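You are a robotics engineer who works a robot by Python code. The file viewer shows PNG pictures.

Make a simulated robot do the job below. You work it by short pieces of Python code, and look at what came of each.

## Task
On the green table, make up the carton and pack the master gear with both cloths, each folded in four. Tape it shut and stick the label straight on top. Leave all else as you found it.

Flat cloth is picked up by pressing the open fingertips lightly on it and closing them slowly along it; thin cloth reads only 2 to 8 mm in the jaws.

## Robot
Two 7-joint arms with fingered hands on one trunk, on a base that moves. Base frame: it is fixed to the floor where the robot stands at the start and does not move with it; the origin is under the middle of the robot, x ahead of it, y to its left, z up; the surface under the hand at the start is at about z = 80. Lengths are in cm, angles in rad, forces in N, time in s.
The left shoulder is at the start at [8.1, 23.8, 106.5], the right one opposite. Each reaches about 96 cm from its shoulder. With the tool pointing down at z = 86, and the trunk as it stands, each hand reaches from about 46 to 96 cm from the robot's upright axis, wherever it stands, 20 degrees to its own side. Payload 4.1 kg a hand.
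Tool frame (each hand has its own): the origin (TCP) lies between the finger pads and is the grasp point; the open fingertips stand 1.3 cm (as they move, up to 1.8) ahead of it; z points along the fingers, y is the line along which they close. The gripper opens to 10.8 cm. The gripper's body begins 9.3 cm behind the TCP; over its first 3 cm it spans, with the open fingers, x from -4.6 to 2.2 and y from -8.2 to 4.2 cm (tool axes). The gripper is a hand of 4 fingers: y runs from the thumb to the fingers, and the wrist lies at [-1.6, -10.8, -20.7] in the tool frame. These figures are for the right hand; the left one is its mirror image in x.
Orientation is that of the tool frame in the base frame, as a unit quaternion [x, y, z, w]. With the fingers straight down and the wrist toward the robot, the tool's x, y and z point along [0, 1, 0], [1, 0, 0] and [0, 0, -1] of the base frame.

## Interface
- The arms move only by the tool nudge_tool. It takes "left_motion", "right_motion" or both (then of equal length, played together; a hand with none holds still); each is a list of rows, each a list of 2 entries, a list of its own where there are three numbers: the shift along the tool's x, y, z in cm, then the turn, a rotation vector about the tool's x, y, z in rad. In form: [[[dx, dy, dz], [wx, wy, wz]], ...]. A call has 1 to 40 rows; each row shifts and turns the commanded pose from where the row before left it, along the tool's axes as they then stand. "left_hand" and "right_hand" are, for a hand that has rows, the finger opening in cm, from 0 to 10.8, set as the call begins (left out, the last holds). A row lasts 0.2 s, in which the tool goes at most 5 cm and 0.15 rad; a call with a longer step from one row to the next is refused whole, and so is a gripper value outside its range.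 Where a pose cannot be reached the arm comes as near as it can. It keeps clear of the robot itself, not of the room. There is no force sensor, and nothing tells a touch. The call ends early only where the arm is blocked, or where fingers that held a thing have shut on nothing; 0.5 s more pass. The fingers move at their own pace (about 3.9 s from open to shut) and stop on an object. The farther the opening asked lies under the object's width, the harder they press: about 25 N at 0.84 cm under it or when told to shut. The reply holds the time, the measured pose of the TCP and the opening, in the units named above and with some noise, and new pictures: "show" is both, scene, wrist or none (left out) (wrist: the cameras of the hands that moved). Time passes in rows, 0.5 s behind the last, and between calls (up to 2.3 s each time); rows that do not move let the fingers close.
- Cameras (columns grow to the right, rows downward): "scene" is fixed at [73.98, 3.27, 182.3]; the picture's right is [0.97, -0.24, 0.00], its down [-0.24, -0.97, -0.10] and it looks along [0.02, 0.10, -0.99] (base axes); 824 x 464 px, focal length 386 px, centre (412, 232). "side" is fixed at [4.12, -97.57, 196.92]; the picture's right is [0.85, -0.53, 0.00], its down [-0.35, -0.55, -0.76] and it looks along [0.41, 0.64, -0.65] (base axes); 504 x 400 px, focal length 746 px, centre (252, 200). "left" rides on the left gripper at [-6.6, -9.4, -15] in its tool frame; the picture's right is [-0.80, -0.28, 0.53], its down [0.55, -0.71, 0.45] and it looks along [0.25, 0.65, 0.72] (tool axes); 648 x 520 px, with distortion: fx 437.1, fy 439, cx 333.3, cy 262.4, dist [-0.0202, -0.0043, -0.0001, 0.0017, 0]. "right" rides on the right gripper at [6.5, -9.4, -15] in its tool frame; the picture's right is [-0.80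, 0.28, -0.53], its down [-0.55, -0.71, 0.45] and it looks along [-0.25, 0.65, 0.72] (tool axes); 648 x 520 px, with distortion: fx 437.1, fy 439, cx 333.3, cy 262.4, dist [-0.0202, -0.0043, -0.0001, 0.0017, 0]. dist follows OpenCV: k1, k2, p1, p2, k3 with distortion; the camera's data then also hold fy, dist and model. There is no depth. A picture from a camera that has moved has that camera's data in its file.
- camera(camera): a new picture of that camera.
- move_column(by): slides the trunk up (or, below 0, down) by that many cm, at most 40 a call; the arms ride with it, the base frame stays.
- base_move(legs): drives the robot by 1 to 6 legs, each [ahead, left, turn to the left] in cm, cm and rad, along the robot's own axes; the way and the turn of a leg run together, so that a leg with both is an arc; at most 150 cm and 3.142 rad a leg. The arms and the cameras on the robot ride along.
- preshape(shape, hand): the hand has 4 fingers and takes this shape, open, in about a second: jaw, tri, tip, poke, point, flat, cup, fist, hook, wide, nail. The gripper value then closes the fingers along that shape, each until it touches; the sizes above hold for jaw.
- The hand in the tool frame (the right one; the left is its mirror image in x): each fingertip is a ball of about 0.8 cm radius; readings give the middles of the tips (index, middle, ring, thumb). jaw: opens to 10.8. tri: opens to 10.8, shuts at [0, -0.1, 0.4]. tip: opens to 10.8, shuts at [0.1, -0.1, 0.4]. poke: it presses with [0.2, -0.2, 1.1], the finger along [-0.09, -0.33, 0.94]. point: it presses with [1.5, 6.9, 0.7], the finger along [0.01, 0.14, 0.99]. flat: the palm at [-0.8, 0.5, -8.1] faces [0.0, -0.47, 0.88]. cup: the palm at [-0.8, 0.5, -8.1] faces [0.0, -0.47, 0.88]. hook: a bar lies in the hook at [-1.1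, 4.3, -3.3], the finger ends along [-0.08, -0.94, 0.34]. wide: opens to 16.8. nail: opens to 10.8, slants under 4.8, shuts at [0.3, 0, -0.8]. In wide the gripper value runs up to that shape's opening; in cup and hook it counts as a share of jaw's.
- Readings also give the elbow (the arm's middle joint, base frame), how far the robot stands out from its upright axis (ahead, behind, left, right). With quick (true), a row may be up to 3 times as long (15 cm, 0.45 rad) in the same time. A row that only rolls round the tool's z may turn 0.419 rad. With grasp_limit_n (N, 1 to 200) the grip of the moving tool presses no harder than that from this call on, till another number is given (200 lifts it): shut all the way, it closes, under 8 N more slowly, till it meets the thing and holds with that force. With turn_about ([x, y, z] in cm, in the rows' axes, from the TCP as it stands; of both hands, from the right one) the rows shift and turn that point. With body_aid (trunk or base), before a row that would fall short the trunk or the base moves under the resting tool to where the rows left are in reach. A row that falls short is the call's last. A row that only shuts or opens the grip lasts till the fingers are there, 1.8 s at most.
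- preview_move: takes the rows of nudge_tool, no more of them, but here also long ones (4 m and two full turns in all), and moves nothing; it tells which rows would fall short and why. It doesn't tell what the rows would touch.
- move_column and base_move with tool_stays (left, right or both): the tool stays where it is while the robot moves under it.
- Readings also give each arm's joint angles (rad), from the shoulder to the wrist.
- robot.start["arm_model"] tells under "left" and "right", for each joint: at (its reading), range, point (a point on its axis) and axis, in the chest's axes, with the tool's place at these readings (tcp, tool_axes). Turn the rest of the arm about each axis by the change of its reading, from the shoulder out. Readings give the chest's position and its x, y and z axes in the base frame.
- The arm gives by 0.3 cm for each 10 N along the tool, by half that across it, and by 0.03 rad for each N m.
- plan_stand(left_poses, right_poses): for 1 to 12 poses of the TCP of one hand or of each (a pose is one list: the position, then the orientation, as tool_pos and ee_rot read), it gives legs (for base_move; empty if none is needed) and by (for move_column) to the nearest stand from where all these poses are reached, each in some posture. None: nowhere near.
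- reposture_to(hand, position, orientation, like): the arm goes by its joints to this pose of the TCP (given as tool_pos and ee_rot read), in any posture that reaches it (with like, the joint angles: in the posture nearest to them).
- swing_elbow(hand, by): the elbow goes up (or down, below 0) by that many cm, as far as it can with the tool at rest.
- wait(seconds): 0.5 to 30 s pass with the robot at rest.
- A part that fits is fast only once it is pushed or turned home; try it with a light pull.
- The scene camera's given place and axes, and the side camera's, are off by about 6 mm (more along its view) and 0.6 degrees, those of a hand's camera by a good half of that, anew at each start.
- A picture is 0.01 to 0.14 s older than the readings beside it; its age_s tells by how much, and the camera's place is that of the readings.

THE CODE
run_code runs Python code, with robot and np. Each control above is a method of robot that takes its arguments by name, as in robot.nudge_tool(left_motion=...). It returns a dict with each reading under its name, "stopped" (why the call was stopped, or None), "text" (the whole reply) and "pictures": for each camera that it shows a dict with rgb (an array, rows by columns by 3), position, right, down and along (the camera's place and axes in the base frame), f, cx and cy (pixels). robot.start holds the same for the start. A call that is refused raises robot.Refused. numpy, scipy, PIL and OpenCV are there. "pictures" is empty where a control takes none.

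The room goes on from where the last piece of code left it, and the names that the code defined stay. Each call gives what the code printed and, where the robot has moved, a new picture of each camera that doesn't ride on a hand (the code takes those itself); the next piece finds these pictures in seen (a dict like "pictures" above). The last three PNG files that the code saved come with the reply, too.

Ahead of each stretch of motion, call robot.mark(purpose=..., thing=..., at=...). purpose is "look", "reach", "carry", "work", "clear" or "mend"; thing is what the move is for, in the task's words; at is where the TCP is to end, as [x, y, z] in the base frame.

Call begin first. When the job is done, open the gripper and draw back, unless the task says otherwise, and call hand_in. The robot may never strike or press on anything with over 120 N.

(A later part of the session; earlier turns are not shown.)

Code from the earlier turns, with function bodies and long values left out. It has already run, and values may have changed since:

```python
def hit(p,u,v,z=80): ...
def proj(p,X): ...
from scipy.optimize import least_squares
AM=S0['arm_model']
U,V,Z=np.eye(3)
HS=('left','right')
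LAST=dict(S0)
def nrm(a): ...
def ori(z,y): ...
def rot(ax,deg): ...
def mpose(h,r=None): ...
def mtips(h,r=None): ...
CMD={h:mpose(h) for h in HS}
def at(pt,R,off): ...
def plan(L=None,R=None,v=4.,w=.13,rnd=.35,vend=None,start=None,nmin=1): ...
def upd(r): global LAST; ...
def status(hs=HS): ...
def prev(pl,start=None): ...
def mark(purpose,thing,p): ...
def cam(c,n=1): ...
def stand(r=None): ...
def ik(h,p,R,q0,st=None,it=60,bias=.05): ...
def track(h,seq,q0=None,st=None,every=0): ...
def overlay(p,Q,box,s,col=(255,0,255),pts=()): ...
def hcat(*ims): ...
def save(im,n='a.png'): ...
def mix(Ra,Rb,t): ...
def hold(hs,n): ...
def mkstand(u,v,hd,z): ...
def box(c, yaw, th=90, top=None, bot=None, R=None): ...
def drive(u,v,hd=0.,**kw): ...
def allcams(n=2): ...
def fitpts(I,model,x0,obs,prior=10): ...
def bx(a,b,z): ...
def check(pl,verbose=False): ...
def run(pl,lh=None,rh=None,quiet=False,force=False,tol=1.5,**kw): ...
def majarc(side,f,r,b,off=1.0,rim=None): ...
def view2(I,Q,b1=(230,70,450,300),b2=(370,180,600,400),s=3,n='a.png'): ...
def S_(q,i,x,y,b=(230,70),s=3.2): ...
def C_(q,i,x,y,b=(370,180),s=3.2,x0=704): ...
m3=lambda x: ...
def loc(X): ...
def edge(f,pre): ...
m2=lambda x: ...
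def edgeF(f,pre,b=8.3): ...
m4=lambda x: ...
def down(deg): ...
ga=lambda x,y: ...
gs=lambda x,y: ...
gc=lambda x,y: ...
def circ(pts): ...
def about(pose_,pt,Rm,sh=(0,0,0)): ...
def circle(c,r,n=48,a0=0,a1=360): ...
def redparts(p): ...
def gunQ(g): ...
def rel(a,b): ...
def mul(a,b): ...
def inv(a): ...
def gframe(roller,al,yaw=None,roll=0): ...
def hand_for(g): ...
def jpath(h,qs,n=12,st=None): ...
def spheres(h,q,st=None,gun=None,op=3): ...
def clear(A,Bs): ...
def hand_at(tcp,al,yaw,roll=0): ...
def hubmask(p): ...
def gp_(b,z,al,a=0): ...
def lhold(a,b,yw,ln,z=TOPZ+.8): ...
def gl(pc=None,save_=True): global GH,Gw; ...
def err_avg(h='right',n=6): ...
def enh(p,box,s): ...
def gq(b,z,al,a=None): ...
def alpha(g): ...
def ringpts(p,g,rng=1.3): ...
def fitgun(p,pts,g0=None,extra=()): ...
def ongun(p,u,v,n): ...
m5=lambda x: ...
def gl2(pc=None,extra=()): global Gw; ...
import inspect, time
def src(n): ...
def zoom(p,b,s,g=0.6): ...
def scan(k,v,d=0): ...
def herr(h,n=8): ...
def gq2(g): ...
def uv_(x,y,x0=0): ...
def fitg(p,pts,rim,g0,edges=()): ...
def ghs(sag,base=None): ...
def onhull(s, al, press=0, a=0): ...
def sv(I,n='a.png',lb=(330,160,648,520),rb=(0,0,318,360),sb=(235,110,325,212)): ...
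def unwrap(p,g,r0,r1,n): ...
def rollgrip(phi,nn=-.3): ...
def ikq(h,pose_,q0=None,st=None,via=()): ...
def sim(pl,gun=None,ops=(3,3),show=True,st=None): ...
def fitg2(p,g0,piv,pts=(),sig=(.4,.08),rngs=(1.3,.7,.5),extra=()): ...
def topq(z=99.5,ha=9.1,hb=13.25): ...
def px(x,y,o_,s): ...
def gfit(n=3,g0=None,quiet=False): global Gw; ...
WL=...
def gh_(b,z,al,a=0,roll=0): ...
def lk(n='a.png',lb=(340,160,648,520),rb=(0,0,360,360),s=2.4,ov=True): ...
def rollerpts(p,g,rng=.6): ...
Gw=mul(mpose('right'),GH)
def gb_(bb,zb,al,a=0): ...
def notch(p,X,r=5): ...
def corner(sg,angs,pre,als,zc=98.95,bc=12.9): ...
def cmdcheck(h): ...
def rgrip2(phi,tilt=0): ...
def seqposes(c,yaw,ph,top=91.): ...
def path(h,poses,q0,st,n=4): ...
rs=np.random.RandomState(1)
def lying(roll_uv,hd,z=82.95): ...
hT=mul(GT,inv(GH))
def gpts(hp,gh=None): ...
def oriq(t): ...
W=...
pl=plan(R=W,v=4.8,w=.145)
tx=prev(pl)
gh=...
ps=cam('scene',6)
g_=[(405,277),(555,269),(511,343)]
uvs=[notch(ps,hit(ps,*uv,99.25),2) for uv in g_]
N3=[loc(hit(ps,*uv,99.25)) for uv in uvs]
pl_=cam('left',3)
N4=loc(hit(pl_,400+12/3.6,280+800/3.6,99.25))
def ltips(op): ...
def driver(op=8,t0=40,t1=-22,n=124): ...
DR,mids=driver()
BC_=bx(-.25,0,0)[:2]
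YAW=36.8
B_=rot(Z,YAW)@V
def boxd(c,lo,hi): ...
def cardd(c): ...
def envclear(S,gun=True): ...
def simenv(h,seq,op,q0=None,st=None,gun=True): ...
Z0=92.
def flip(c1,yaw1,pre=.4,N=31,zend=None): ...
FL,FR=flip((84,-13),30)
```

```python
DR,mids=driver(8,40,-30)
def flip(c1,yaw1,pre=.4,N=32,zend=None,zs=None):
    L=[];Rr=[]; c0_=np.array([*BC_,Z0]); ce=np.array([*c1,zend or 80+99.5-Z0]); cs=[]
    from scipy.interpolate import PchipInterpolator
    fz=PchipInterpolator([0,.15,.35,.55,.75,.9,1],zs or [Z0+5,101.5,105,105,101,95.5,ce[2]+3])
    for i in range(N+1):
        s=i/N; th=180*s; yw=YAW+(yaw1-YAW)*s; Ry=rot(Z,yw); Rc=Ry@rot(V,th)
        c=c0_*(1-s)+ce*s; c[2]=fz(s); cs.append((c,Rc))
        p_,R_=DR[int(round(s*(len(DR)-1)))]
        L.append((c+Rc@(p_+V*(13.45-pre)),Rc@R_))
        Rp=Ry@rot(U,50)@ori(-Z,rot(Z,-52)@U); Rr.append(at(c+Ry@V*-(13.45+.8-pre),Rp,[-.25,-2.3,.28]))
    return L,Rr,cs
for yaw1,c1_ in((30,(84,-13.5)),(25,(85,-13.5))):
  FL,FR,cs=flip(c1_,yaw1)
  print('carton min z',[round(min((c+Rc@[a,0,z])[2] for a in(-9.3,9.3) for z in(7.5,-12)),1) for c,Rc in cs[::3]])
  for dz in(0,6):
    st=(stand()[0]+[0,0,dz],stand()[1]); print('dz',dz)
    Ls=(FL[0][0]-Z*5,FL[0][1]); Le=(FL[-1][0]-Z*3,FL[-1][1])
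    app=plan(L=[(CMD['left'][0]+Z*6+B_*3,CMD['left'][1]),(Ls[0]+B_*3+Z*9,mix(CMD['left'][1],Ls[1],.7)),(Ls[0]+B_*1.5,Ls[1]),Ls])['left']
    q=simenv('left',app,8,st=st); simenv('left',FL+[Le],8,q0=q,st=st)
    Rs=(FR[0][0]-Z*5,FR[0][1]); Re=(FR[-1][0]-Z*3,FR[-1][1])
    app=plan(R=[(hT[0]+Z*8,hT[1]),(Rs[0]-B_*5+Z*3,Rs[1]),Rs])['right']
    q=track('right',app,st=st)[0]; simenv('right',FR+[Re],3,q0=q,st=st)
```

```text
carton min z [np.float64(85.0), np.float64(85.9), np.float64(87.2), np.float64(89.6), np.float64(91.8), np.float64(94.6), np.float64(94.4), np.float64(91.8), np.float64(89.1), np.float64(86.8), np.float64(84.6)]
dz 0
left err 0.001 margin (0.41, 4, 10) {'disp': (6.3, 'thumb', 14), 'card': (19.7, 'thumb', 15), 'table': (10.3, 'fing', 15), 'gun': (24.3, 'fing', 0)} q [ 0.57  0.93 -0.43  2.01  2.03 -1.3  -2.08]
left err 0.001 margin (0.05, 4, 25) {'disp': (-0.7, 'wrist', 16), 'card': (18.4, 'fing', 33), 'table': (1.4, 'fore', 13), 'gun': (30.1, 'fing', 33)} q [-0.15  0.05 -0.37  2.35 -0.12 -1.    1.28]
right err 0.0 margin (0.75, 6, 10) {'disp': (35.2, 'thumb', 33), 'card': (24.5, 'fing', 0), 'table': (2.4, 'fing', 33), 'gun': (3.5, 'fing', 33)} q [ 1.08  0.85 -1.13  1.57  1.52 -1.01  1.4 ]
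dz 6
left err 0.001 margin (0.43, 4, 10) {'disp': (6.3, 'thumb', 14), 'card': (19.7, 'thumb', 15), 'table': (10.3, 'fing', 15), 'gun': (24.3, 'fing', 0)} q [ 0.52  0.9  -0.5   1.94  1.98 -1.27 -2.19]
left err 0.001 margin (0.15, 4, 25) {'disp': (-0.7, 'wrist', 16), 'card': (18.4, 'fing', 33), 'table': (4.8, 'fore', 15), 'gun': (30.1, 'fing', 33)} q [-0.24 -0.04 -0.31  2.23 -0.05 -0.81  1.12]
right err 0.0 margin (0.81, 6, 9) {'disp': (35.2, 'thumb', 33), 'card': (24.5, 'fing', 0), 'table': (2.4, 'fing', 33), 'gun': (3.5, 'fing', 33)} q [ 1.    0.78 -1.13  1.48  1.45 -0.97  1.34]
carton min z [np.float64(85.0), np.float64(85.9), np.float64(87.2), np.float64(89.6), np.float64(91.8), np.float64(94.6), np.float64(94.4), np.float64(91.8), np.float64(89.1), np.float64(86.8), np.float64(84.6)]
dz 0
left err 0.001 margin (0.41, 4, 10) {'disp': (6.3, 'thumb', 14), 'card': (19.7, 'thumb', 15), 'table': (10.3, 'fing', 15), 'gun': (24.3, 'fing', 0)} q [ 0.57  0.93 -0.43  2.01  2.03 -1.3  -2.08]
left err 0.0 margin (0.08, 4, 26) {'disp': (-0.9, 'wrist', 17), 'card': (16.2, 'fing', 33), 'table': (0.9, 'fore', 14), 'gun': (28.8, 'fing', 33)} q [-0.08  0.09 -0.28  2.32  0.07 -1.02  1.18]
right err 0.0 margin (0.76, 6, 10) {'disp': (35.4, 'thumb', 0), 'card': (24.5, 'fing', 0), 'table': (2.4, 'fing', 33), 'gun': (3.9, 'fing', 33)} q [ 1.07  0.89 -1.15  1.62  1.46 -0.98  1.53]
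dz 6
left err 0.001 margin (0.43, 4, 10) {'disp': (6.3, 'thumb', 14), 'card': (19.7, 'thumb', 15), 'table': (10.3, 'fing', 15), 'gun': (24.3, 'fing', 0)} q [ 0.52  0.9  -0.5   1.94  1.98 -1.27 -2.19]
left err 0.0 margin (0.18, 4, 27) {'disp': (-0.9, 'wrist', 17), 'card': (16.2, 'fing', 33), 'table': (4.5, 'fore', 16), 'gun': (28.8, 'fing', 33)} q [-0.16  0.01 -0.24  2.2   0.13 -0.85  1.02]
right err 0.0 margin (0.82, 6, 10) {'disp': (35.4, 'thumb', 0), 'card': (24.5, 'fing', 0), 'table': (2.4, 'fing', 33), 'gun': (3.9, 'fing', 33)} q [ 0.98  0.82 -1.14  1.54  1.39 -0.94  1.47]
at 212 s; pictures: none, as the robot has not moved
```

```python
from scipy.interpolate import PchipInterpolator
def flip(c1,yaw1,top=108,dv=-6,du=0,pre=.4,N=32):
    L=[];Rr=[]; c0_=np.array([*BC_,Z0]); ce=np.array([*c1,80+99.5-Z0]); cs=[]
    fz=PchipInterpolator([0,.15,.4,.55,.8,1],[Z0+5,top-4.5,top,top,top-7,ce[2]+3.5])
    for i in range(N+1):
        s=i/N; th=180*s; yw=YAW+(yaw1-YAW)*min(1,s*1.3); Ry=rot(Z,yw); Rc=Ry@rot(V,th)
        c=c0_*(1-s)+ce*s+np.array([du,dv,0])*np.sin(np.pi*s); c[2]=fz(s); cs.append((c,Rc))
        p_,R_=DR[int(round(s*(len(DR)-1)))]
        L.append((c+Rc@(p_+V*(13.45-pre)),Rc@R_))
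        Rp=Ry@rot(U,50)@ori(-Z,rot(Z,-52)@U); Rr.append(at(c+Ry@V*-(13.45+.8-pre),Rp,[-.25,-2.3,.28]))
    return L,Rr,cs
def score(h,seq,op,q,st):
    rg=np.array(AM[h]['range']); mm=9; cl=99
    for i,(p_,R_) in enumerate(seq):
        q,e,el=ik(h,p_,R_,q,st,it=25)
        if e>.01: return -1,-1,q
        mm=min(mm,np.minimum(q-rg[:,0],rg[:,1]-q).min())
        if h=='left' and i%2==0:
            S=[s for s in spheres(h,q,st,op=op) if s[2] in('fore','wrist','hand','cam','upper')]; c=np.array([s[0] for s in S]); r=np.array([s[1] for s in S])
            for lo,hi in(([69.5,10.5,80],[85,23,87.5]),([53,-62,76],[129,55,80])):
                cl=min(cl,(np.linalg.norm(np.maximum(0,np.maximum(np.array(lo)-c,c-np.array(hi))),axis=1)-r).min())
    return mm,cl,q
out=[]; t=time.time(); qL0=np.array([.55,.92,-.45,2.,2.,-1.3,-2.1]); qR0=np.array([1.25,.75,-1.2,1.3,1.7,-1.,1.15])
while time.time()-t<55:
    mv=rs.rand()<.5
    bu,bv,hd=(rs.uniform(14,25),rs.uniform(-26,-10),rs.uniform(-5,25)) if mv else (24.3,-14.2,0)
    cz=rs.uniform(118,138); st=mkstand(bu,bv,hd,cz)
    c1_=(rs.uniform(83,87),rs.uniform(-14.5,-13)); yaw1=rs.uniform(20,36); top=rs.uniform(106,112); dv=rs.uniform(-10,0); du=rs.uniform(0,6)
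    FL,FR,cs=flip(c1_,yaw1,top,dv,du,N=20)
    mR,_,_=score('right',[(FR[0][0]-Z*5,FR[0][1])]+FR[::4]+[(FR[-1][0]-Z*3.5,FR[-1][1])],3,qR0,st)
    if mR<.35: continue
    mL,cl,q=score('left',[(FL[0][0]-Z*5,FL[0][1])]+FL+[(FL[-1][0]-Z*3.5,FL[-1][1])],8,qL0,st)
    out.append((round(min(mL/.3,cl/3.5),2),mv,round(mL,2),round(cl,1),round(mR,2),np.round([bu,bv,hd,cz,*c1_,yaw1,top,dv,du],1).tolist(),q.round(1).tolist()))
out.sort(key=lambda x:-x[0]); print(len(out))
for o_ in [x for x in out if x[1]][:8]+[x for x in out if not x[1]][:8]: print(o_)
```

```text
1474
(np.float64(0.9), True, np.float64(0.27), np.float64(3.2), np.float64(0.78), [20.4, -20.5, 8.7, 125.6, 86.9, -14.2, 28.2, 109.5, -0.1, 5.8], [0.0, -0.0, -0.2, 2.0, 0.2, -0.8, 0.9])
(np.float64(0.89), True, np.float64(0.29), np.float64(3.1), np.float64(0.96), [22.9, -24.5, 9.1, 134.0, 86.9, -14.5, 26.1, 109.4, -6.6, 3.3], [-0.0, 0.0, -0.1, 1.8, 0.5, -0.7, 0.6])
(np.float64(0.88), True, np.float64(0.33), np.float64(3.1), np.float64(0.81), [21.5, -25.1, 14.6, 123.8, 86.5, -14.3, 27.1, 111.8, -9.1, 2.4], [0.1, 0.0, -0.2, 2.0, 0.4, -0.9, 0.9])
(np.float64(0.87), True, np.float64(0.29), np.float64(3.0), np.float64(0.68), [15.4, -22.1, 8.7, 126.2, 85.2, -14.3, 26.8, 110.0, -6.2, 0.2], [0.1, -0.0, -0.1, 1.9, 0.3, -0.8, 0.8])
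(np.float64(0.87), True, np.float64(0.26), np.float64(3.6), np.float64(0.7), [24.0, -22.7, 20.3, 121.8, 85.1, -14.2, 30.5, 110.9, -1.8, 4.7], [0.0, -0.0, -0.4, 2.1, 0.2, -0.9, 1.0])
(np.float64(0.87), True, np.float64(0.26), np.float64(3.1), np.float64(0.83), [19.7, -24.7, 11.0, 124.8, 85.9, -14.0, 28.3, 109.3, -0.3, 2.3], [0.1, 0.0, -0.1, 2.0, 0.3, -0.9, 0.9])
(np.float64(0.86), True, np.float64(0.26), np.float64(3.4), np.float64(0.84), [23.7, -24.8, 0.5, 131.0, 83.5, -14.3, 28.9, 110.4, -1.3, 2.7], [-0.2, -0.0, -0.0, 2.1, 0.5, -0.7, 0.7])
(np.float64(0.84), True, np.float64(0.29), np.float64(2.9), np.float64(0.66), [23.6, -22.2, 21.6, 125.6, 86.4, -13.7, 29.0, 111.9, -0.4, 0.7], [0.1, -0.0, -0.4, 1.9, 0.3, -0.8, 0.9])
(np.float64(0.78), False, np.float64(0.23), np.float64(2.8), np.float64(0.82), [24.3, -14.2, 0.0, 125.9, 85.0, -14.4, 23.4, 108.7, -2.9, 3.3], [-0.2, -0.1, -0.2, 2.2, 0.2, -0.8, 0.9])
(np.float64(0.76), False, np.float64(0.23), np.float64(2.7), np.float64(0.84), [24.3, -14.2, 0.0, 128.2, 86.1, -14.3, 23.6, 111.7, -1.4, 0.8], [-0.2, -0.1, -0.2, 2.1, 0.2, -0.8, 0.9])
(np.float64(0.75), False, np.float64(0.23), np.float64(2.6), np.float64(0.74), [24.3, -14.2, 0.0, 125.4, 86.7, -14.5, 22.0, 110.3, -9.4, 4.8], [-0.1, -0.0, -0.2, 2.1, 0.2, -0.8, 0.9])
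(np.float64(0.75), False, np.float64(0.23), np.float64(2.6), np.float64(0.87), [24.3, -14.2, 0.0, 132.0, 83.9, -14.4, 22.8, 108.7, -5.1, 5.6], [-0.2, -0.1, -0.2, 2.0, 0.3, -0.7, 0.7])
(np.float64(0.75), False, np.float64(0.23), np.float64(2.6), np.float64(0.9), [24.3, -14.2, 0.0, 136.5, 86.8, -14.3, 23.1, 111.9, -4.6, 3.4], [-0.2, -0.1, -0.1, 1.9, 0.4, -0.6, 0.6])
(np.float64(0.72), False, np.float64(0.22), np.float64(2.5), np.float64(0.83), [24.3, -14.2, 0.0, 129.7, 86.7, -14.2, 22.5, 111.3, -8.3, 0.8], [-0.1, -0.1, -0.2, 2.0, 0.3, -0.7, 0.8])
(np.float64(0.71), False, np.float64(0.27), np.float64(2.5), np.float64(0.8), [24.3, -14.2, 0.0, 129.6, 86.1, -14.4, 21.4, 111.7, -5.7, 4.9], [-0.1, -0.0, -0.2, 2.0, 0.3, -0.8, 0.8])
(np.float64(0.71), False, np.float64(0.24), np.float64(2.5), np.float64(0.83), [24.3, -14.2, 0.0, 127.0, 86.5, -14.2, 22.7, 109.0, -4.8, 2.4], [-0.1, -0.0, -0.2, 2.1, 0.3, -0.8, 0.9])
at 212 s; pictures: none, as the robot has not moved
```

```python
c1=CMD['right']; dn=(c1[0]-Z*2.15,c1[1])
mark('carry','tape gun (set it down)',dn[0])
run(plan(R=[dn],v=1.2,vend=.2))
pr,gh=gfit(); GPARK=Gw; GHP=gh; print('parked',Gw[0].round(2),Gw[1][:,2].round(3))
mark('clear','tape gun',dn[0]+Z*5)
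run(hold(['right'],1),rh=13,quiet=True)
cl=CMD['left']
pl=plan(L=[(cl[0]+Z*3,cl[1]),(cl[0]+Z*4+B_*6,mix(cl[1],FL[0][1],.25))],R=[(dn[0]+Z*3,dn[1]),(dn[0]+Z*6,dn[1])],v=3)
run(pl,lh=8)
r=robot.move_column(by=8); upd(r); print(stand()[0]); 
for h in HS: CMD[h]=(CMD[h][0]+Z*8,CMD[h][1])
status()
```

```text
t 213.2 rows 4
right pos [108.06 -34.27  84.06] err [0.07 0.03 0.73] [-0.008  0.001  0.001] open 9.72 q [ 1.38  0.74 -1.7   1.21  1.22 -0.54  0.55] elb [ 68. -52. 117.]
    tips [[1.04, 5.49, 0.42], [-0.91, 5.82, 0.44], [-2.58, 5.79, 0.12], [-0.74, -5.71, 0.22]]
n 22 0 shift [0.   0.07 0.03] turn [-0.2 -0.2  0.2] | roller [ 12.1  -22.09  83.31] alpha 179.2 n [-0.014 -0.011 -1.   ] blade [  9.32 -22.76  83.35]
parked [108.98 -22.99  83.31] [-0.005 -0.017 -1.   ]
t 217.2 rows 6
left pos [ 82.61   2.16 104.26] err [-0.03  0.01 -0.05] [-0.002 -0.001  0.005] open 7.82 q [ 1.42  1.22 -1.23  1.8   2.45 -1.03 -1.09] elb [ 58.  37. 126.]
    tips [[-0.81, 4.86, 0.38], [1.0, 4.74, 0.4], [2.8, 4.87, -0.08], [0.53, -4.74, 0.28]]
right pos [108.05 -34.2   89.4 ] err [0.06 0.09 0.07] [-0.    -0.002  0.002] open 12.98 q [ 1.46  0.8  -1.7   1.3   1.27 -0.58  0.54] elb [ 68. -54. 120.]
    tips [[0.79, 7.25, -0.29], [-0.94, 7.24, -0.21], [-2.68, 7.36, -0.57], [-0.92, -7.23, -0.39]]
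[ 24.53472397 -14.21690261 125.89      ]
left pos [ 82.65   2.16 112.16] err [ 0.01  0.   -0.15] [-0.002 -0.001  0.005] open 7.82 q [ 1.43  1.22 -1.23  1.8   2.45 -1.03 -1.09] elb [ 58.  37. 134.]
    tips [[-0.81, 4.86, 0.38], [1.0, 4.74, 0.4], [2.8, 4.87, -0.08], [0.53, -4.74, 0.28]]
right pos [108.02 -34.27  97.3 ] err [ 0.03  0.03 -0.03] [-0.    -0.002  0.002] open 12.98 q [ 1.46  0.8  -1.7   1.3   1.28 -0.58  0.55] elb [ 68. -54. 128.]
    tips [[0.79, 7.25, -0.29], [-0.94, 7.24, -0.21], [-2.68, 7.36, -0.57], [-0.92, -7.23, -0.39]]
at 219 s; pictures: scene, side
```

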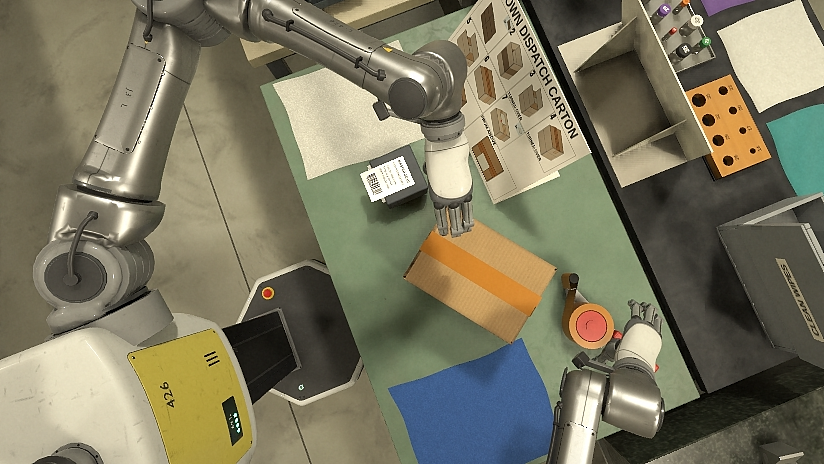

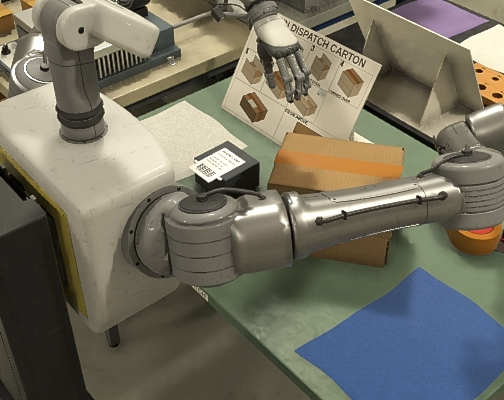

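```python
mark('reach','carton (stand for turning it over)',[75,2.4,112])
drive(20,-24,10)
I=allcams(4); ps=I['scene']
g_=[(405,277),(555,269),(511,343)]
uvs=[notch(ps,hit(ps,*uv,99.25),2) for uv in g_]; N3=[loc(hit(ps,*uv,99.25)) for uv in uvs]; print(N3)
save(hcat(overlay(I['left'],topq(),np.array([0,0,648,520]),1.4),overlay(I['right'],{**topq(),**gq2(GPARK)},np.array([0,0,648,520]),1.4)))
```

```text
base [ 19.734 -23.799   0.174] None t 220.6
left pos [ 75.09   2.64 112.24] err [ 0.04  0.05 -0.06] [-0.005  0.    -0.003] open 7.82 q [ 1.42  1.22 -1.23  1.79  2.46 -1.04 -1.1 ] elb [ 45.  33. 134.]
    tips [[-0.81, 4.86, 0.38], [1.0, 4.74, 0.4], [2.8, 4.87, -0.08], [0.53, -4.74, 0.28]]
right pos [106.41 -28.84  97.34] err [0.04 0.03 0.02] [ 0.    -0.003  0.003] open 12.98 q [ 1.46  0.8  -1.7   1.3   1.28 -0.58  0.55] elb [ 70. -55. 128.]
    tips [[0.79, 7.25, -0.29], [-0.94, 7.24, -0.21], [-2.68, 7.36, -0.57], [-0.92, -7.23, -0.39]]
[array([-8.87, 13.06, 99.25]), array([  9.15, -13.09,  99.25]), array([ -8.64, -12.79,  99.25])]
at 221 s; pictures: scene, side, a.png
```

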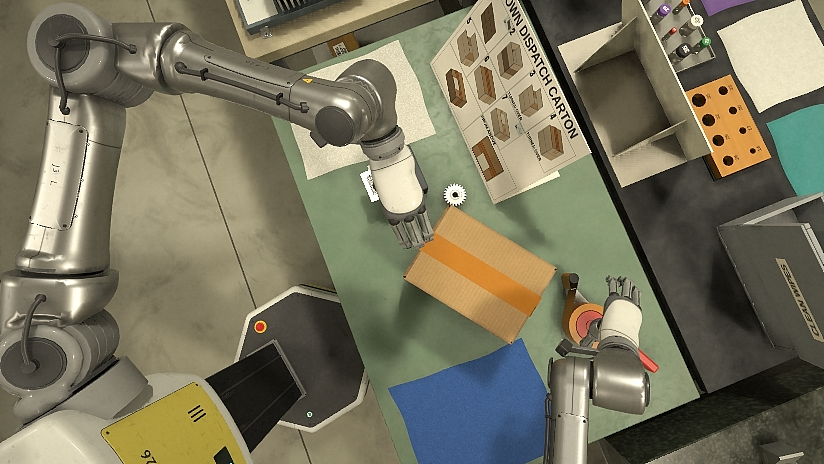

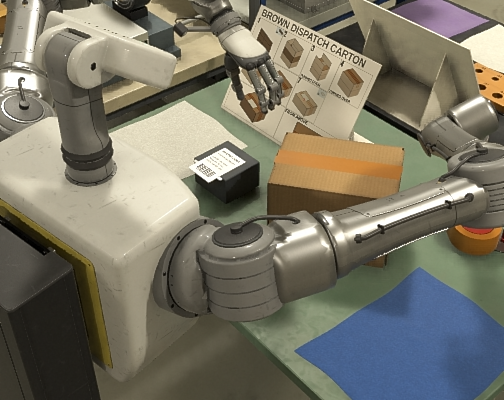

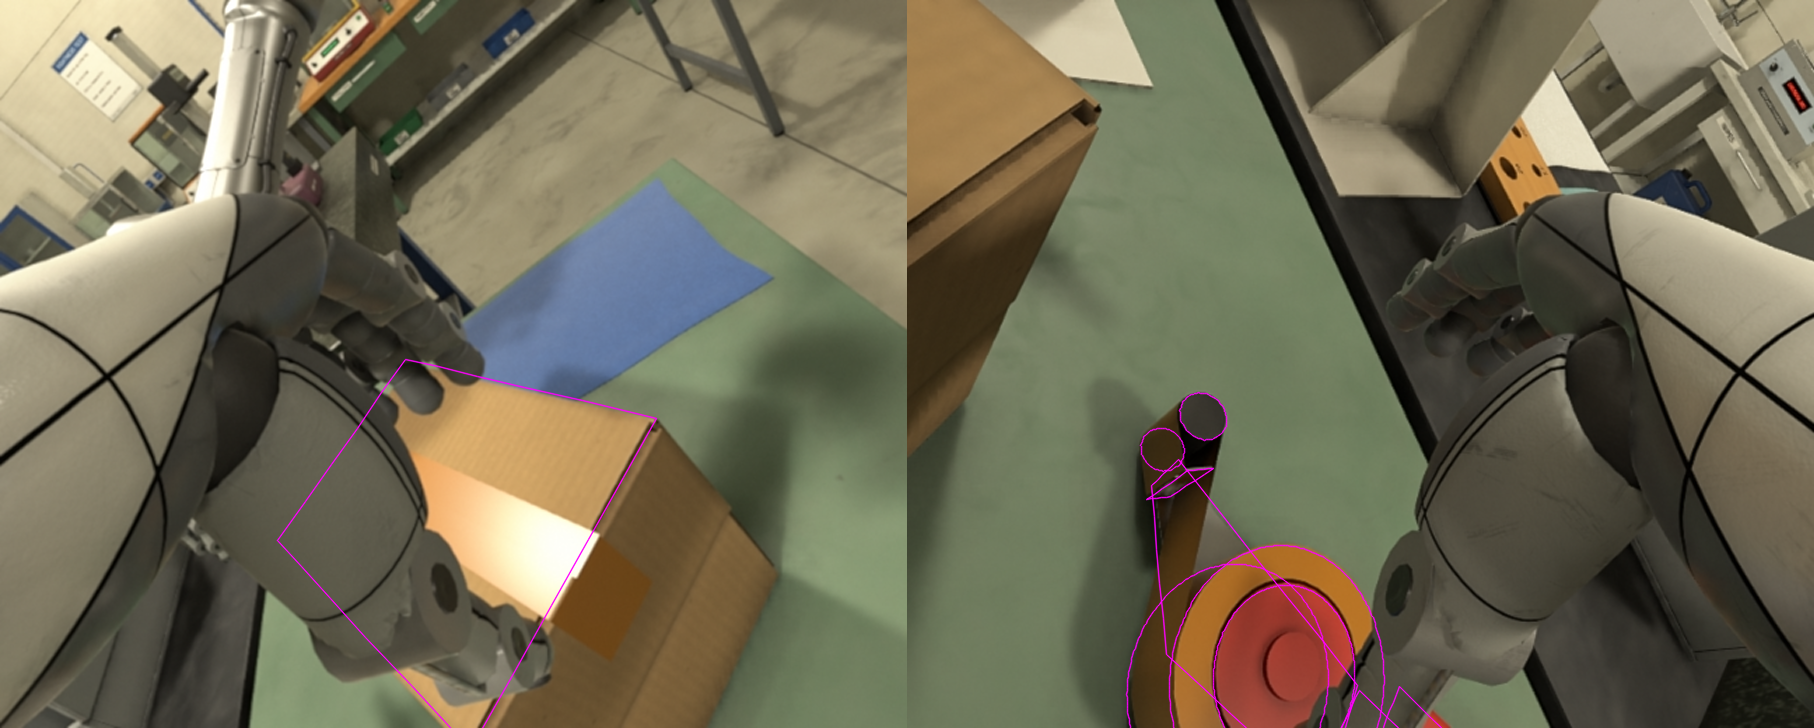

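```python
BC_=bx(.1,0,0)[:2]
FL,FR,cs=flip((85.5,-14),28,109.5,-3,3,pre=.4)
Ls=(FL[0][0]-Z*5,FL[0][1]); Rs=(FR[0][0]-Z*5,FR[0][1]); so=1.5
Lw=[(Ls[0]+B_*5+Z*10,mix(CMD['left'][1],Ls[1],.65)),(Ls[0]+B_*3+Z*1.5,Ls[1]),(Ls[0]+B_*so,Ls[1])]
Rw=[(Rs[0]-B_*9+Z*3.5,mix(CMD['right'][1],Rs[1],.5)),(Rs[0]-B_*4.5+Z*.7,Rs[1]),(Rs[0]-B_*so,Rs[1])]
pl=plan(L=Lw,R=Rw,v=3,w=.12); print(len(pl['left']))
qL=simenv('left',pl['left'],8); qR=simenv('right',pl['right'],7)
simenv('left',FL,8,q0=qL); simenv('right',FR,3,q0=qR)
tx=prev({'left':[pl['left'][4],pl['left'][-1]]+FL,'right':[pl['right'][4],pl['right'][-1]]+FR}); print(tx[:300])
if tx.startswith('every'):
    mark('reach','carton (end walls, to turn it over)',Ls[0])
    run(pl,rh=3)
    I=allcams(2); save(hcat(overlay(I['left'],WL,np.array([0,0,648,520]),1.4),overlay(I['right'],{'w':np.array([bx(-8.8,-13.45,98.9),bx(8.8,-13.45,98.9),bx(8.8,-13.45,89),bx(-8.8,-13.45,89)])},np.array([0,0,648,520]),1.4)))
```

```text
15
left err 0.0 margin (0.44, 6, 14) {'disp': (6.1, 'thumb', 14), 'card': (20.4, 'thumb', 14), 'table': (10.3, 'fing', 14), 'gun': (32.1, 'thumb', 14)} q [ 0.69  0.74 -0.52  1.54  2.   -1.56 -2.44]
right err 0.0 margin (0.91, 3, 0) {'disp': (35.5, 'thumb', 14), 'card': (24.6, 'fing', 14), 'table': (5.7, 'fing', 14), 'gun': (0.2, 'fing', 14)} q [ 1.14  0.72 -1.18  1.18  1.65 -0.98  1.16]
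left err 0.0 margin (0.3, 6, 5) {'disp': (3.6, 'wrist', 17), 'card': (18.1, 'fing', 32), 'table': (8.6, 'fore', 19), 'gun': (29.0, 'fing', 32)} q [ 0.05  0.02 -0.16  2.07  0.31 -0.94  0.92]
right err 0.0 margin (0.79, 6, 11) {'disp': (35.4, 'thumb', 0), 'card': (24.4, 'fing', 0), 'table': (5.9, 'fing', 32), 'gun': (4.0, 'fing', 32)} q [ 0.99  0.84 -1.11  1.48  1.4  -0.95  1.52]
every row is in reach
left fingertips at the last pose, as now bent (base frame): [[82.4, 11.3, 93.2], [81.8, 12.0, 91.6], [81.1, 13.1, 90.3], [74.7, 5.7, 91.5]]
right fingertips at the last pose, as now bent (base frame): [[102.9, -14.0, 86.2], [102.2, -15.3, 85.2], [101.7, -16.9, 84.7], [90.8, -14
t 224.1 rows 15
left pos [76.42  0.73 92.23] err [ 0.01 -0.07 -0.06] [-0.01   0.001 -0.001] open 7.82 q [ 0.94  0.93 -1.    1.52  2.34 -1.29 -2.63] elb [ 47.  30. 116.]
    tips [[-0.81, 4.86, 0.38], [1.0, 4.74, 0.4], [2.8, 4.87, -0.08], [0.53, -4.74, 0.28]]
right pos [ 97.4  -24.82  90.9 ] err [ 0.01  0.02 -0.01] [ 0.001 -0.005  0.003] open 2.92 q [ 1.32  0.77 -1.53  1.2   1.93 -0.79  1.12] elb [ 70. -55. 123.]
    tips [[0.8, 2.22, 0.36], [-0.98, 2.22, 0.43], [-2.72, 2.29, 0.02], [-0.07, -2.45, 0.29]]
at 224 s; pictures: scene, side, a.png
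```

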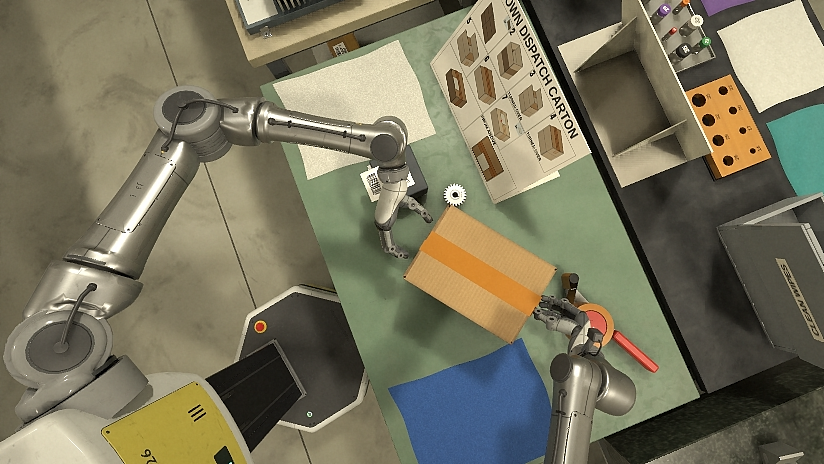

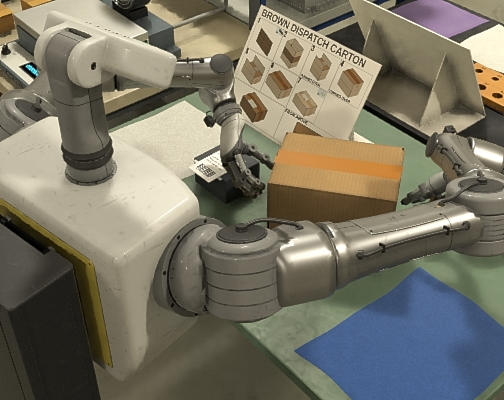

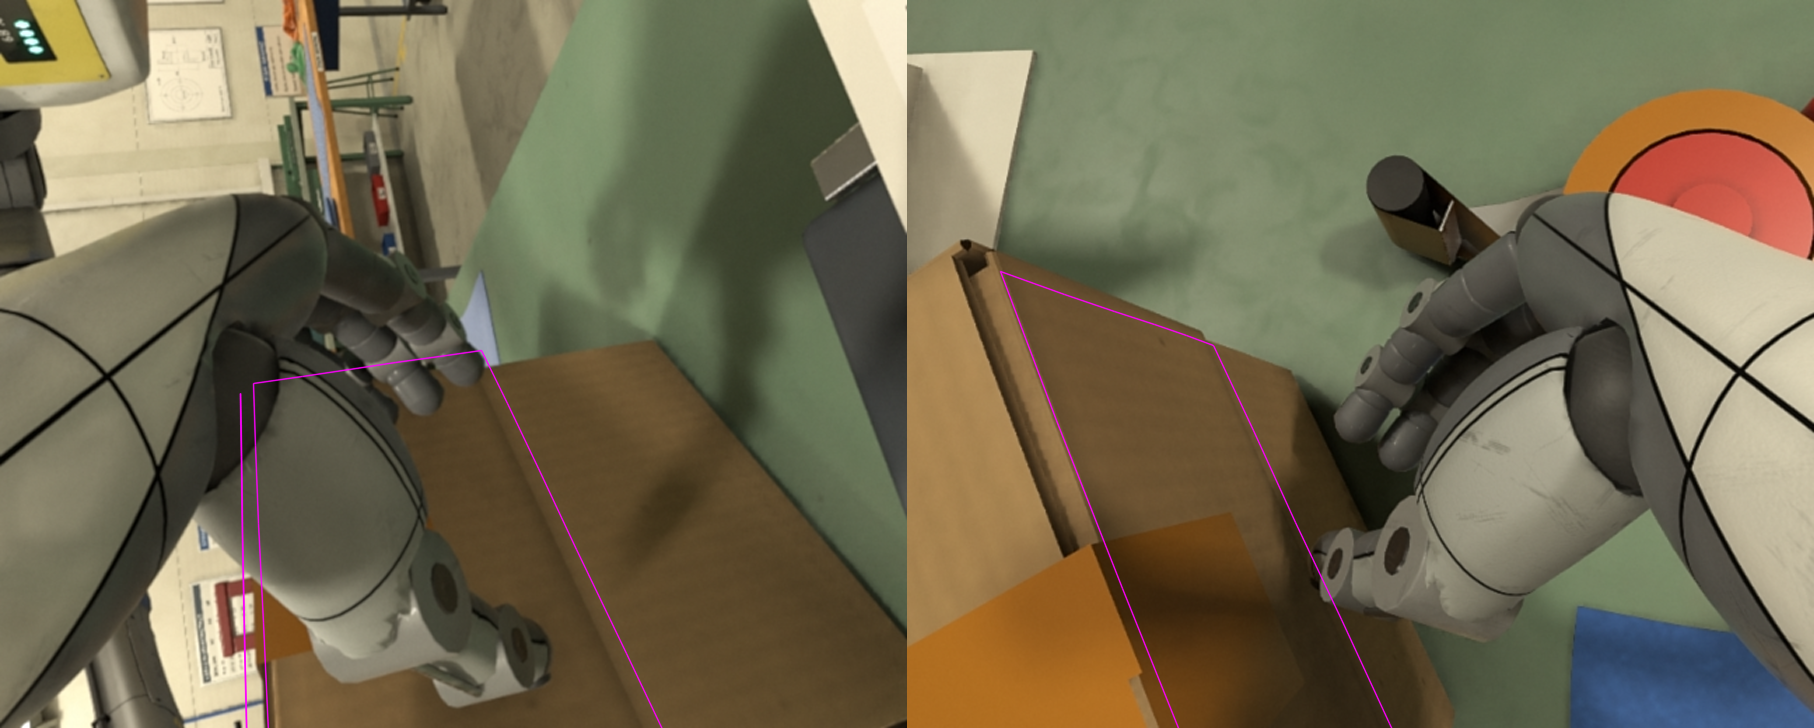

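```python
FL,FR,cs=flip((85.5,-14),28,109.5,-3,3,pre=.45,N=34)
FR=[(p_+R_@np.array([-.18,.15,0]),R_) for p_,R_ in FR]
Ls=(FL[0][0]-Z*5,FL[0][1]); Rs=(FR[0][0]-Z*5,FR[0][1])
mark('reach','carton (clamp its end walls)',Ls[0])
run(plan(L=[Ls],R=[Rs],v=.8,vend=.25))
for h in HS: print(h,'err local',((mpose(h)[0]-CMD[h][0])@rot(Z,YAW)).round(2),loc(mtips(h)).tolist())
```

```text
t 225.3 rows 4
left pos [77.22 -0.05 92.23] err [-0.11  0.4  -0.06] [-0.005  0.001  0.011] open 7.82 q [ 0.94  0.91 -0.99  1.5   2.33 -1.27 -2.61] elb [ 47.  30. 116.]
    tips [[-0.81, 4.86, 0.38], [1.0, 4.74, 0.4], [2.7, 4.79, -0.01], [0.46, -5.0, 0.21]]
right pos [ 96.74 -24.23  91.01] err [ 0.23 -0.49  0.28] [-0.001 -0.007  0.005] open 2.92 q [ 1.32  0.78 -1.54  1.23  1.91 -0.77  1.15] elb [ 70. -56. 124.]
    tips [[0.8, 2.22, 0.36], [-0.98, 2.22, 0.43], [-2.72, 2.29, 0.02], [-0.14, -1.97, 0.31]]
left err local [ 0.15  0.39 -0.06] [[-4.5, 16.07, 91.37], [-4.5, 14.92, 92.78], [-4.64, 14.2, 94.37], [5.23, 14.28, 92.45]]
right err local [-0.11 -0.53  0.28] [[3.46, -16.28, 89.83], [2.07, -16.94, 88.94], [0.75, -17.99, 88.34], [0.12, -14.58, 91.92]]
at 225 s; pictures: scene, side
```

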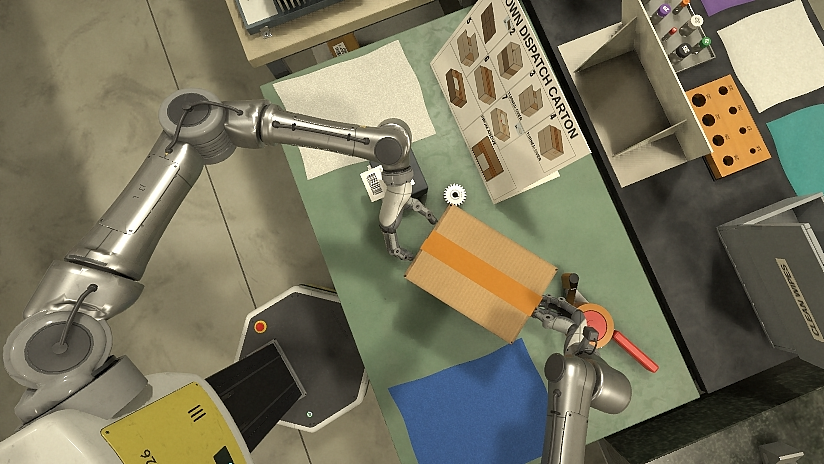

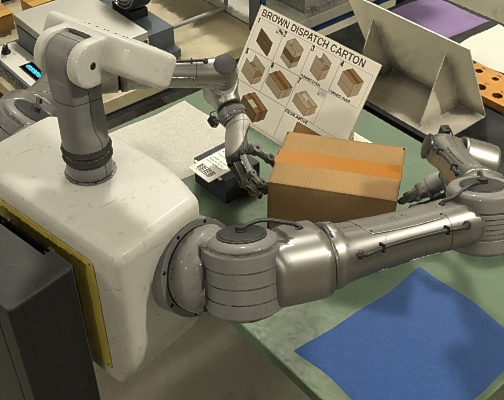

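```python
FL,FR,cs=flip((85.5,-14),28,109.5,-3,3,pre=.38,N=34)
FR=[(p_+R_@np.array([-.18,.15,0]),R_) for p_,R_ in FR]
# ease in and out of the turn
def ease(F):
    idx=np.r_[0,.35,1.0,1.9,np.arange(2.9,31,1.0),31.8,32.7,33.4,33.8,34]
    o_=[]
    for t in idx:
        i=min(int(t),len(F)-2); f=t-i; o_.append((F[i][0]*(1-f)+F[i+1][0]*f,mix(F[i][1],F[i+1][1],f)))
    return o_
pl={h:[(F[0][0]-Z*d,F[0][1]) for d in(4,2.2)]+ease(F) for h,F in(('left',FL),('right',FR))}
print(len(pl['left'])); tx=prev(pl); print(tx[:100])
if tx.startswith('every'):
    mark('work','carton (turn it over)',FL[-1][0])
    run(pl)
    for h in HS: print(h,'err local',((mpose(h)[0]-CMD[h][0])@rot(Z,28)).round(2))
```

```text
40
every row is in reach
left fingertips at the last pose, as now bent (base frame): [[82.3, 11.4, 93.2
t 233.8 rows 40
left pos [78.51 -1.2  92.38] err [-0.16  0.25  0.03] [-0.005 -0.001 -0.005] open 7.97 q [ 1.11  1.06 -1.61  2.1   2.85  0.85 -0.13] elb [ 46.  32. 122.]
    tips [[-0.74, 4.81, 0.38], [1.0, 4.74, 0.4], [2.7, 4.79, -0.01], [0.47, -4.81, 0.37]]
right pos [ 94.23 -27.29  89.77] err [ 0.17 -0.51  0.04] [-0.001  0.     0.007] open 3.18 q [ 1.34  0.91 -1.7   1.48  1.76 -0.58  1.49] elb [ 69. -60. 126.]
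    tips [[0.8, 2.22, 0.36], [-0.98, 2.22, 0.43], [-2.72, 2.29, 0.02], [-0.19, -2.43, 0.29]]
left err local [-0.03  0.29  0.03]
right err local [-0.09 -0.53  0.04]
at 234 s; pictures: scene, side
```

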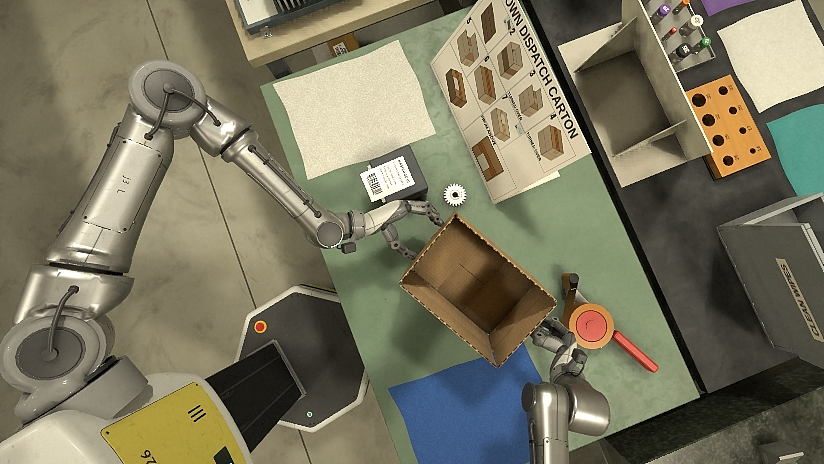

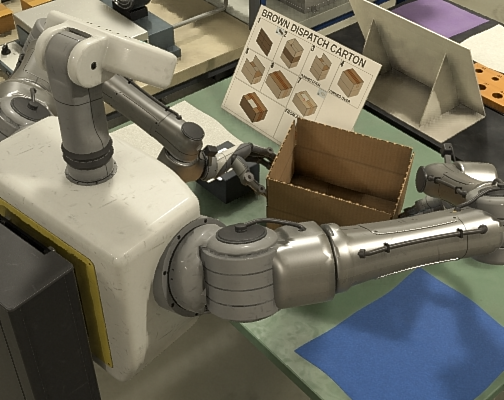

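```python
I=allcams(3)
cN=np.array([85.5,-14,85.5+3.5]); Q=box(cN,28,90,0,90); Q={k:v for k,v in Q.items() if k[0]!='b'}
a=overlay(I['scene'],Q,np.array([385,195,575,380]),4.4); b=overlay(I['side'],Q,np.array([245,100,435,285]),4.4)
save(hcat(a,b),'a.png')
save(hcat(overlay(I['left'],Q,np.array([0,0,648,520]),1.4),overlay(I['right'],Q,np.array([0,0,648,520]),1.4)),'b.png')
```

```text
at 234 s; pictures: a.png, b.png
```

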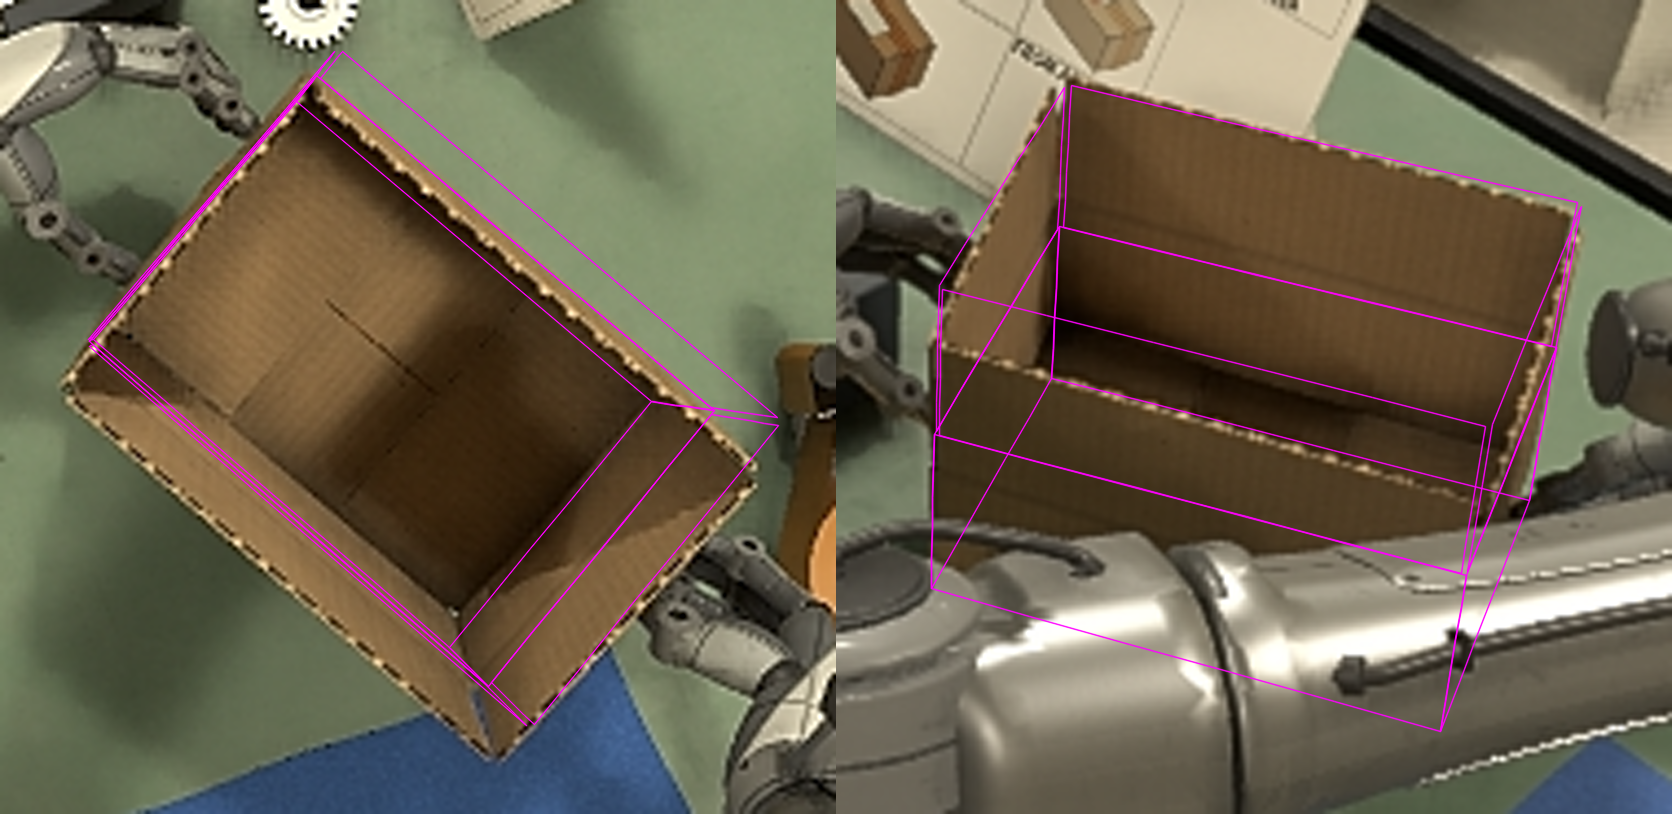

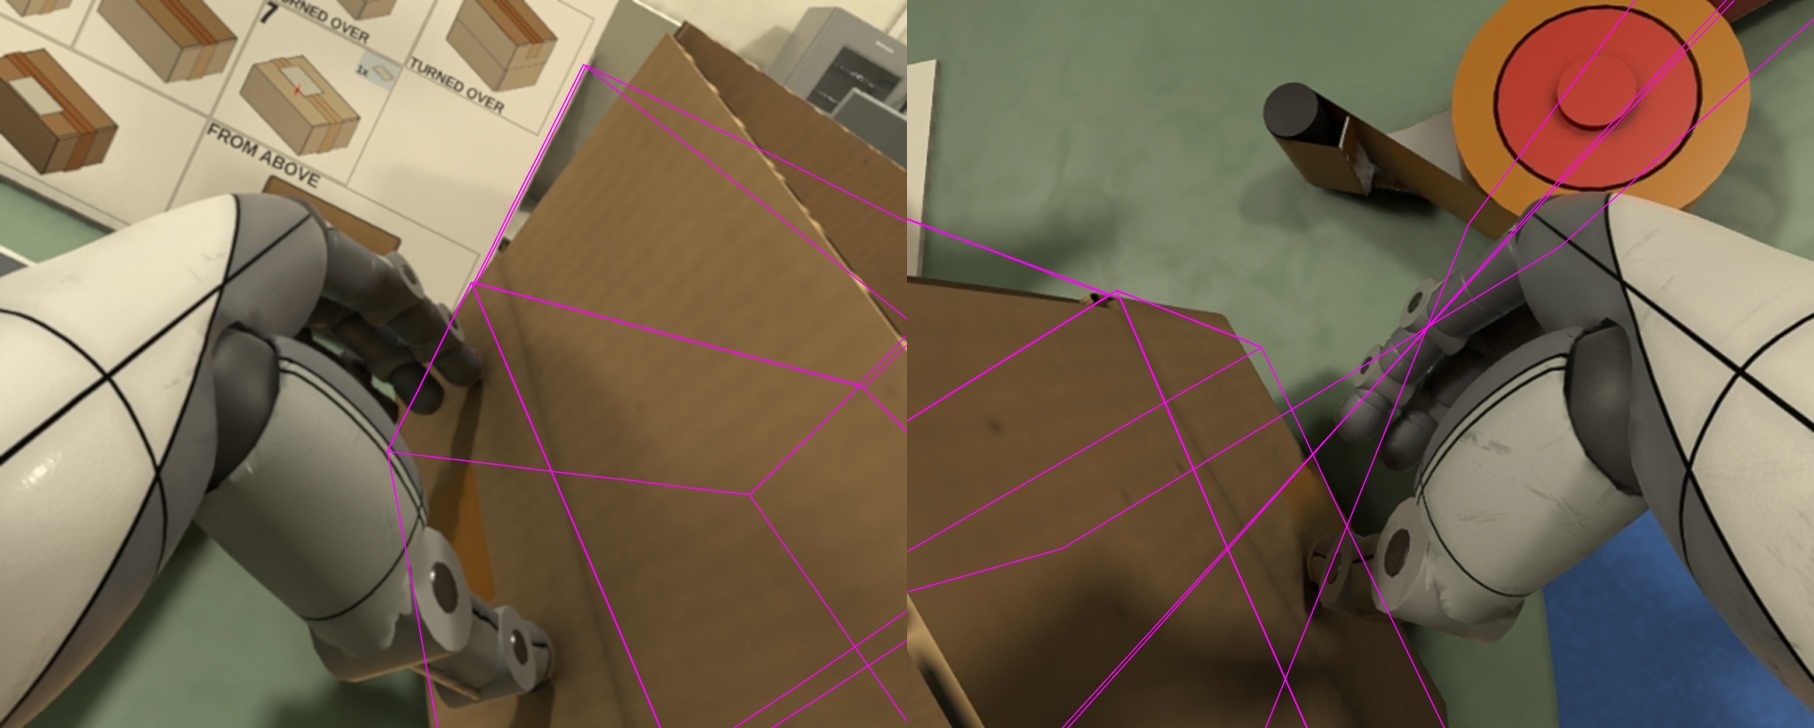

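```python
obs=[('scene',px(65,390,(385,195),4.4)),('scene',px(313,85,(385,195),4.4)),('scene',px(757,475,(385,195),4.4)),('scene',px(497,757,(385,195),4.4)),
     ('side',px(938-836,345,(245,100),4.4)),('side',px(1065-836,82,(245,100),4.4)),('side',px(1580-836,210,(245,100),4.4)),('side',px(1495-836,505,(245,100),4.4)),
     ('left',(679/1.4,28/1.4)),('left',(503/1.4,246/1.4)),('right',((1226-907)/1.4,315/1.4)),('right',((1097-907)/1.4,298/1.4))]
PT=[(-9,13.1,14),(9,13.1,14),(9,-13.1,14),(-9,-13.1,14)]*2+[(9,13.1,14),(9,13.1,5.1),(9.1,-13.3,-5.3),(9,-13.1,5.1)]
def res(x):
    R=rot(Z,x[3])@rot(V,x[4])@rot(U,x[5]); return np.concatenate([(proj(I[c],x[:3]+R@np.array(X))-uv)/(1 if c in('scene','side') else 4) for (c,uv),X in zip(obs,PT)])
o_=least_squares(res,[85.5,-14,89,28,-12,0],loss='soft_l1'); print(o_.x.round(2),o_.fun.round(1)); xc=o_.x
```

```text
[ 85.77 -13.72  89.02  28.41 -11.36   2.87] [-0.8  0.7  0.2  1.9  2.1 -1.4  0.5  0.3 -1.7  0.2 -1.2 -0.5  1.   1.7
 -2.1 -0.1 -2.  -1.3  0.1 -0.1  0.6 -0.6  0.6 -0.3]
at 234 s; pictures: none, as the robot has not moved
```

```python
Ry=rot(Z,28.4); b1=Ry@V; a1=Ry@U
mt=mtips('left'); piv=(mt[0]+mt[3])/2
def lw(t,dz): 
    p_=about(CMD['left'],piv,rot(b1,11.4*t)); p_=about(p_,piv,rot(a1,-2.87*t)); return p_[0]-Z*dz,p_[1]
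Lw=[lw(1,2.6),lw(1,4.25)]; Rw=[(CMD['right'][0]-Z*1.3,CMD['right'][1]),(CMD['right'][0]-Z*2.95,CMD['right'][1])]
pl=plan(L=Lw,R=Rw,v=1.2,w=.07,vend=.2,rnd=.2); print(len(pl['left'])); tx=prev(pl); print(tx[:60])
mark('carry','carton (set it down open side up)',Lw[-1][0])
run(pl)
for h in HS: print(h,'err local',((mpose(h)[0]-CMD[h][0])@rot(Z,28)).round(2))
I=allcams(2)
Q=box([85.5,-13.9,85.5],28.4,90,0,90); Q={k:v for k,v in Q.items() if k[0]!='b'}
save(hcat(overlay(I['left'],Q,np.array([0,0,648,520]),1.4),overlay(I['right'],Q,np.array([0,0,648,520]),1.4)),'b.png')
```

```text
7
every row is in reach
left fingertips at the last pose, as n
t 235.7 rows 7
left pos [78.54 -1.15 88.05] err [-0.14  0.29 -0.04] [-0.001 -0.001  0.002] open 7.94 q [ 1.22  1.   -1.81  2.    2.82  0.75  0.18] elb [ 49.  30. 123.]
    tips [[-0.74, 4.88, 0.36], [1.0, 4.74, 0.4], [2.7, 4.79, -0.01], [0.47, -4.81, 0.37]]
right pos [ 94.23 -27.25  86.89] err [ 0.16 -0.47  0.11] [ 0.001 -0.     0.007] open 3.02 q [ 1.3   0.87 -1.7   1.44  1.75 -0.55  1.47] elb [ 69. -59. 124.]
    tips [[0.8, 2.22, 0.36], [-0.98, 2.22, 0.43], [-2.72, 2.29, 0.02], [-0.07, -2.34, 0.24]]
left err local [ 0.01  0.32 -0.04]
right err local [-0.08 -0.5   0.11]
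at 236 s; pictures: scene, side, b.png
```

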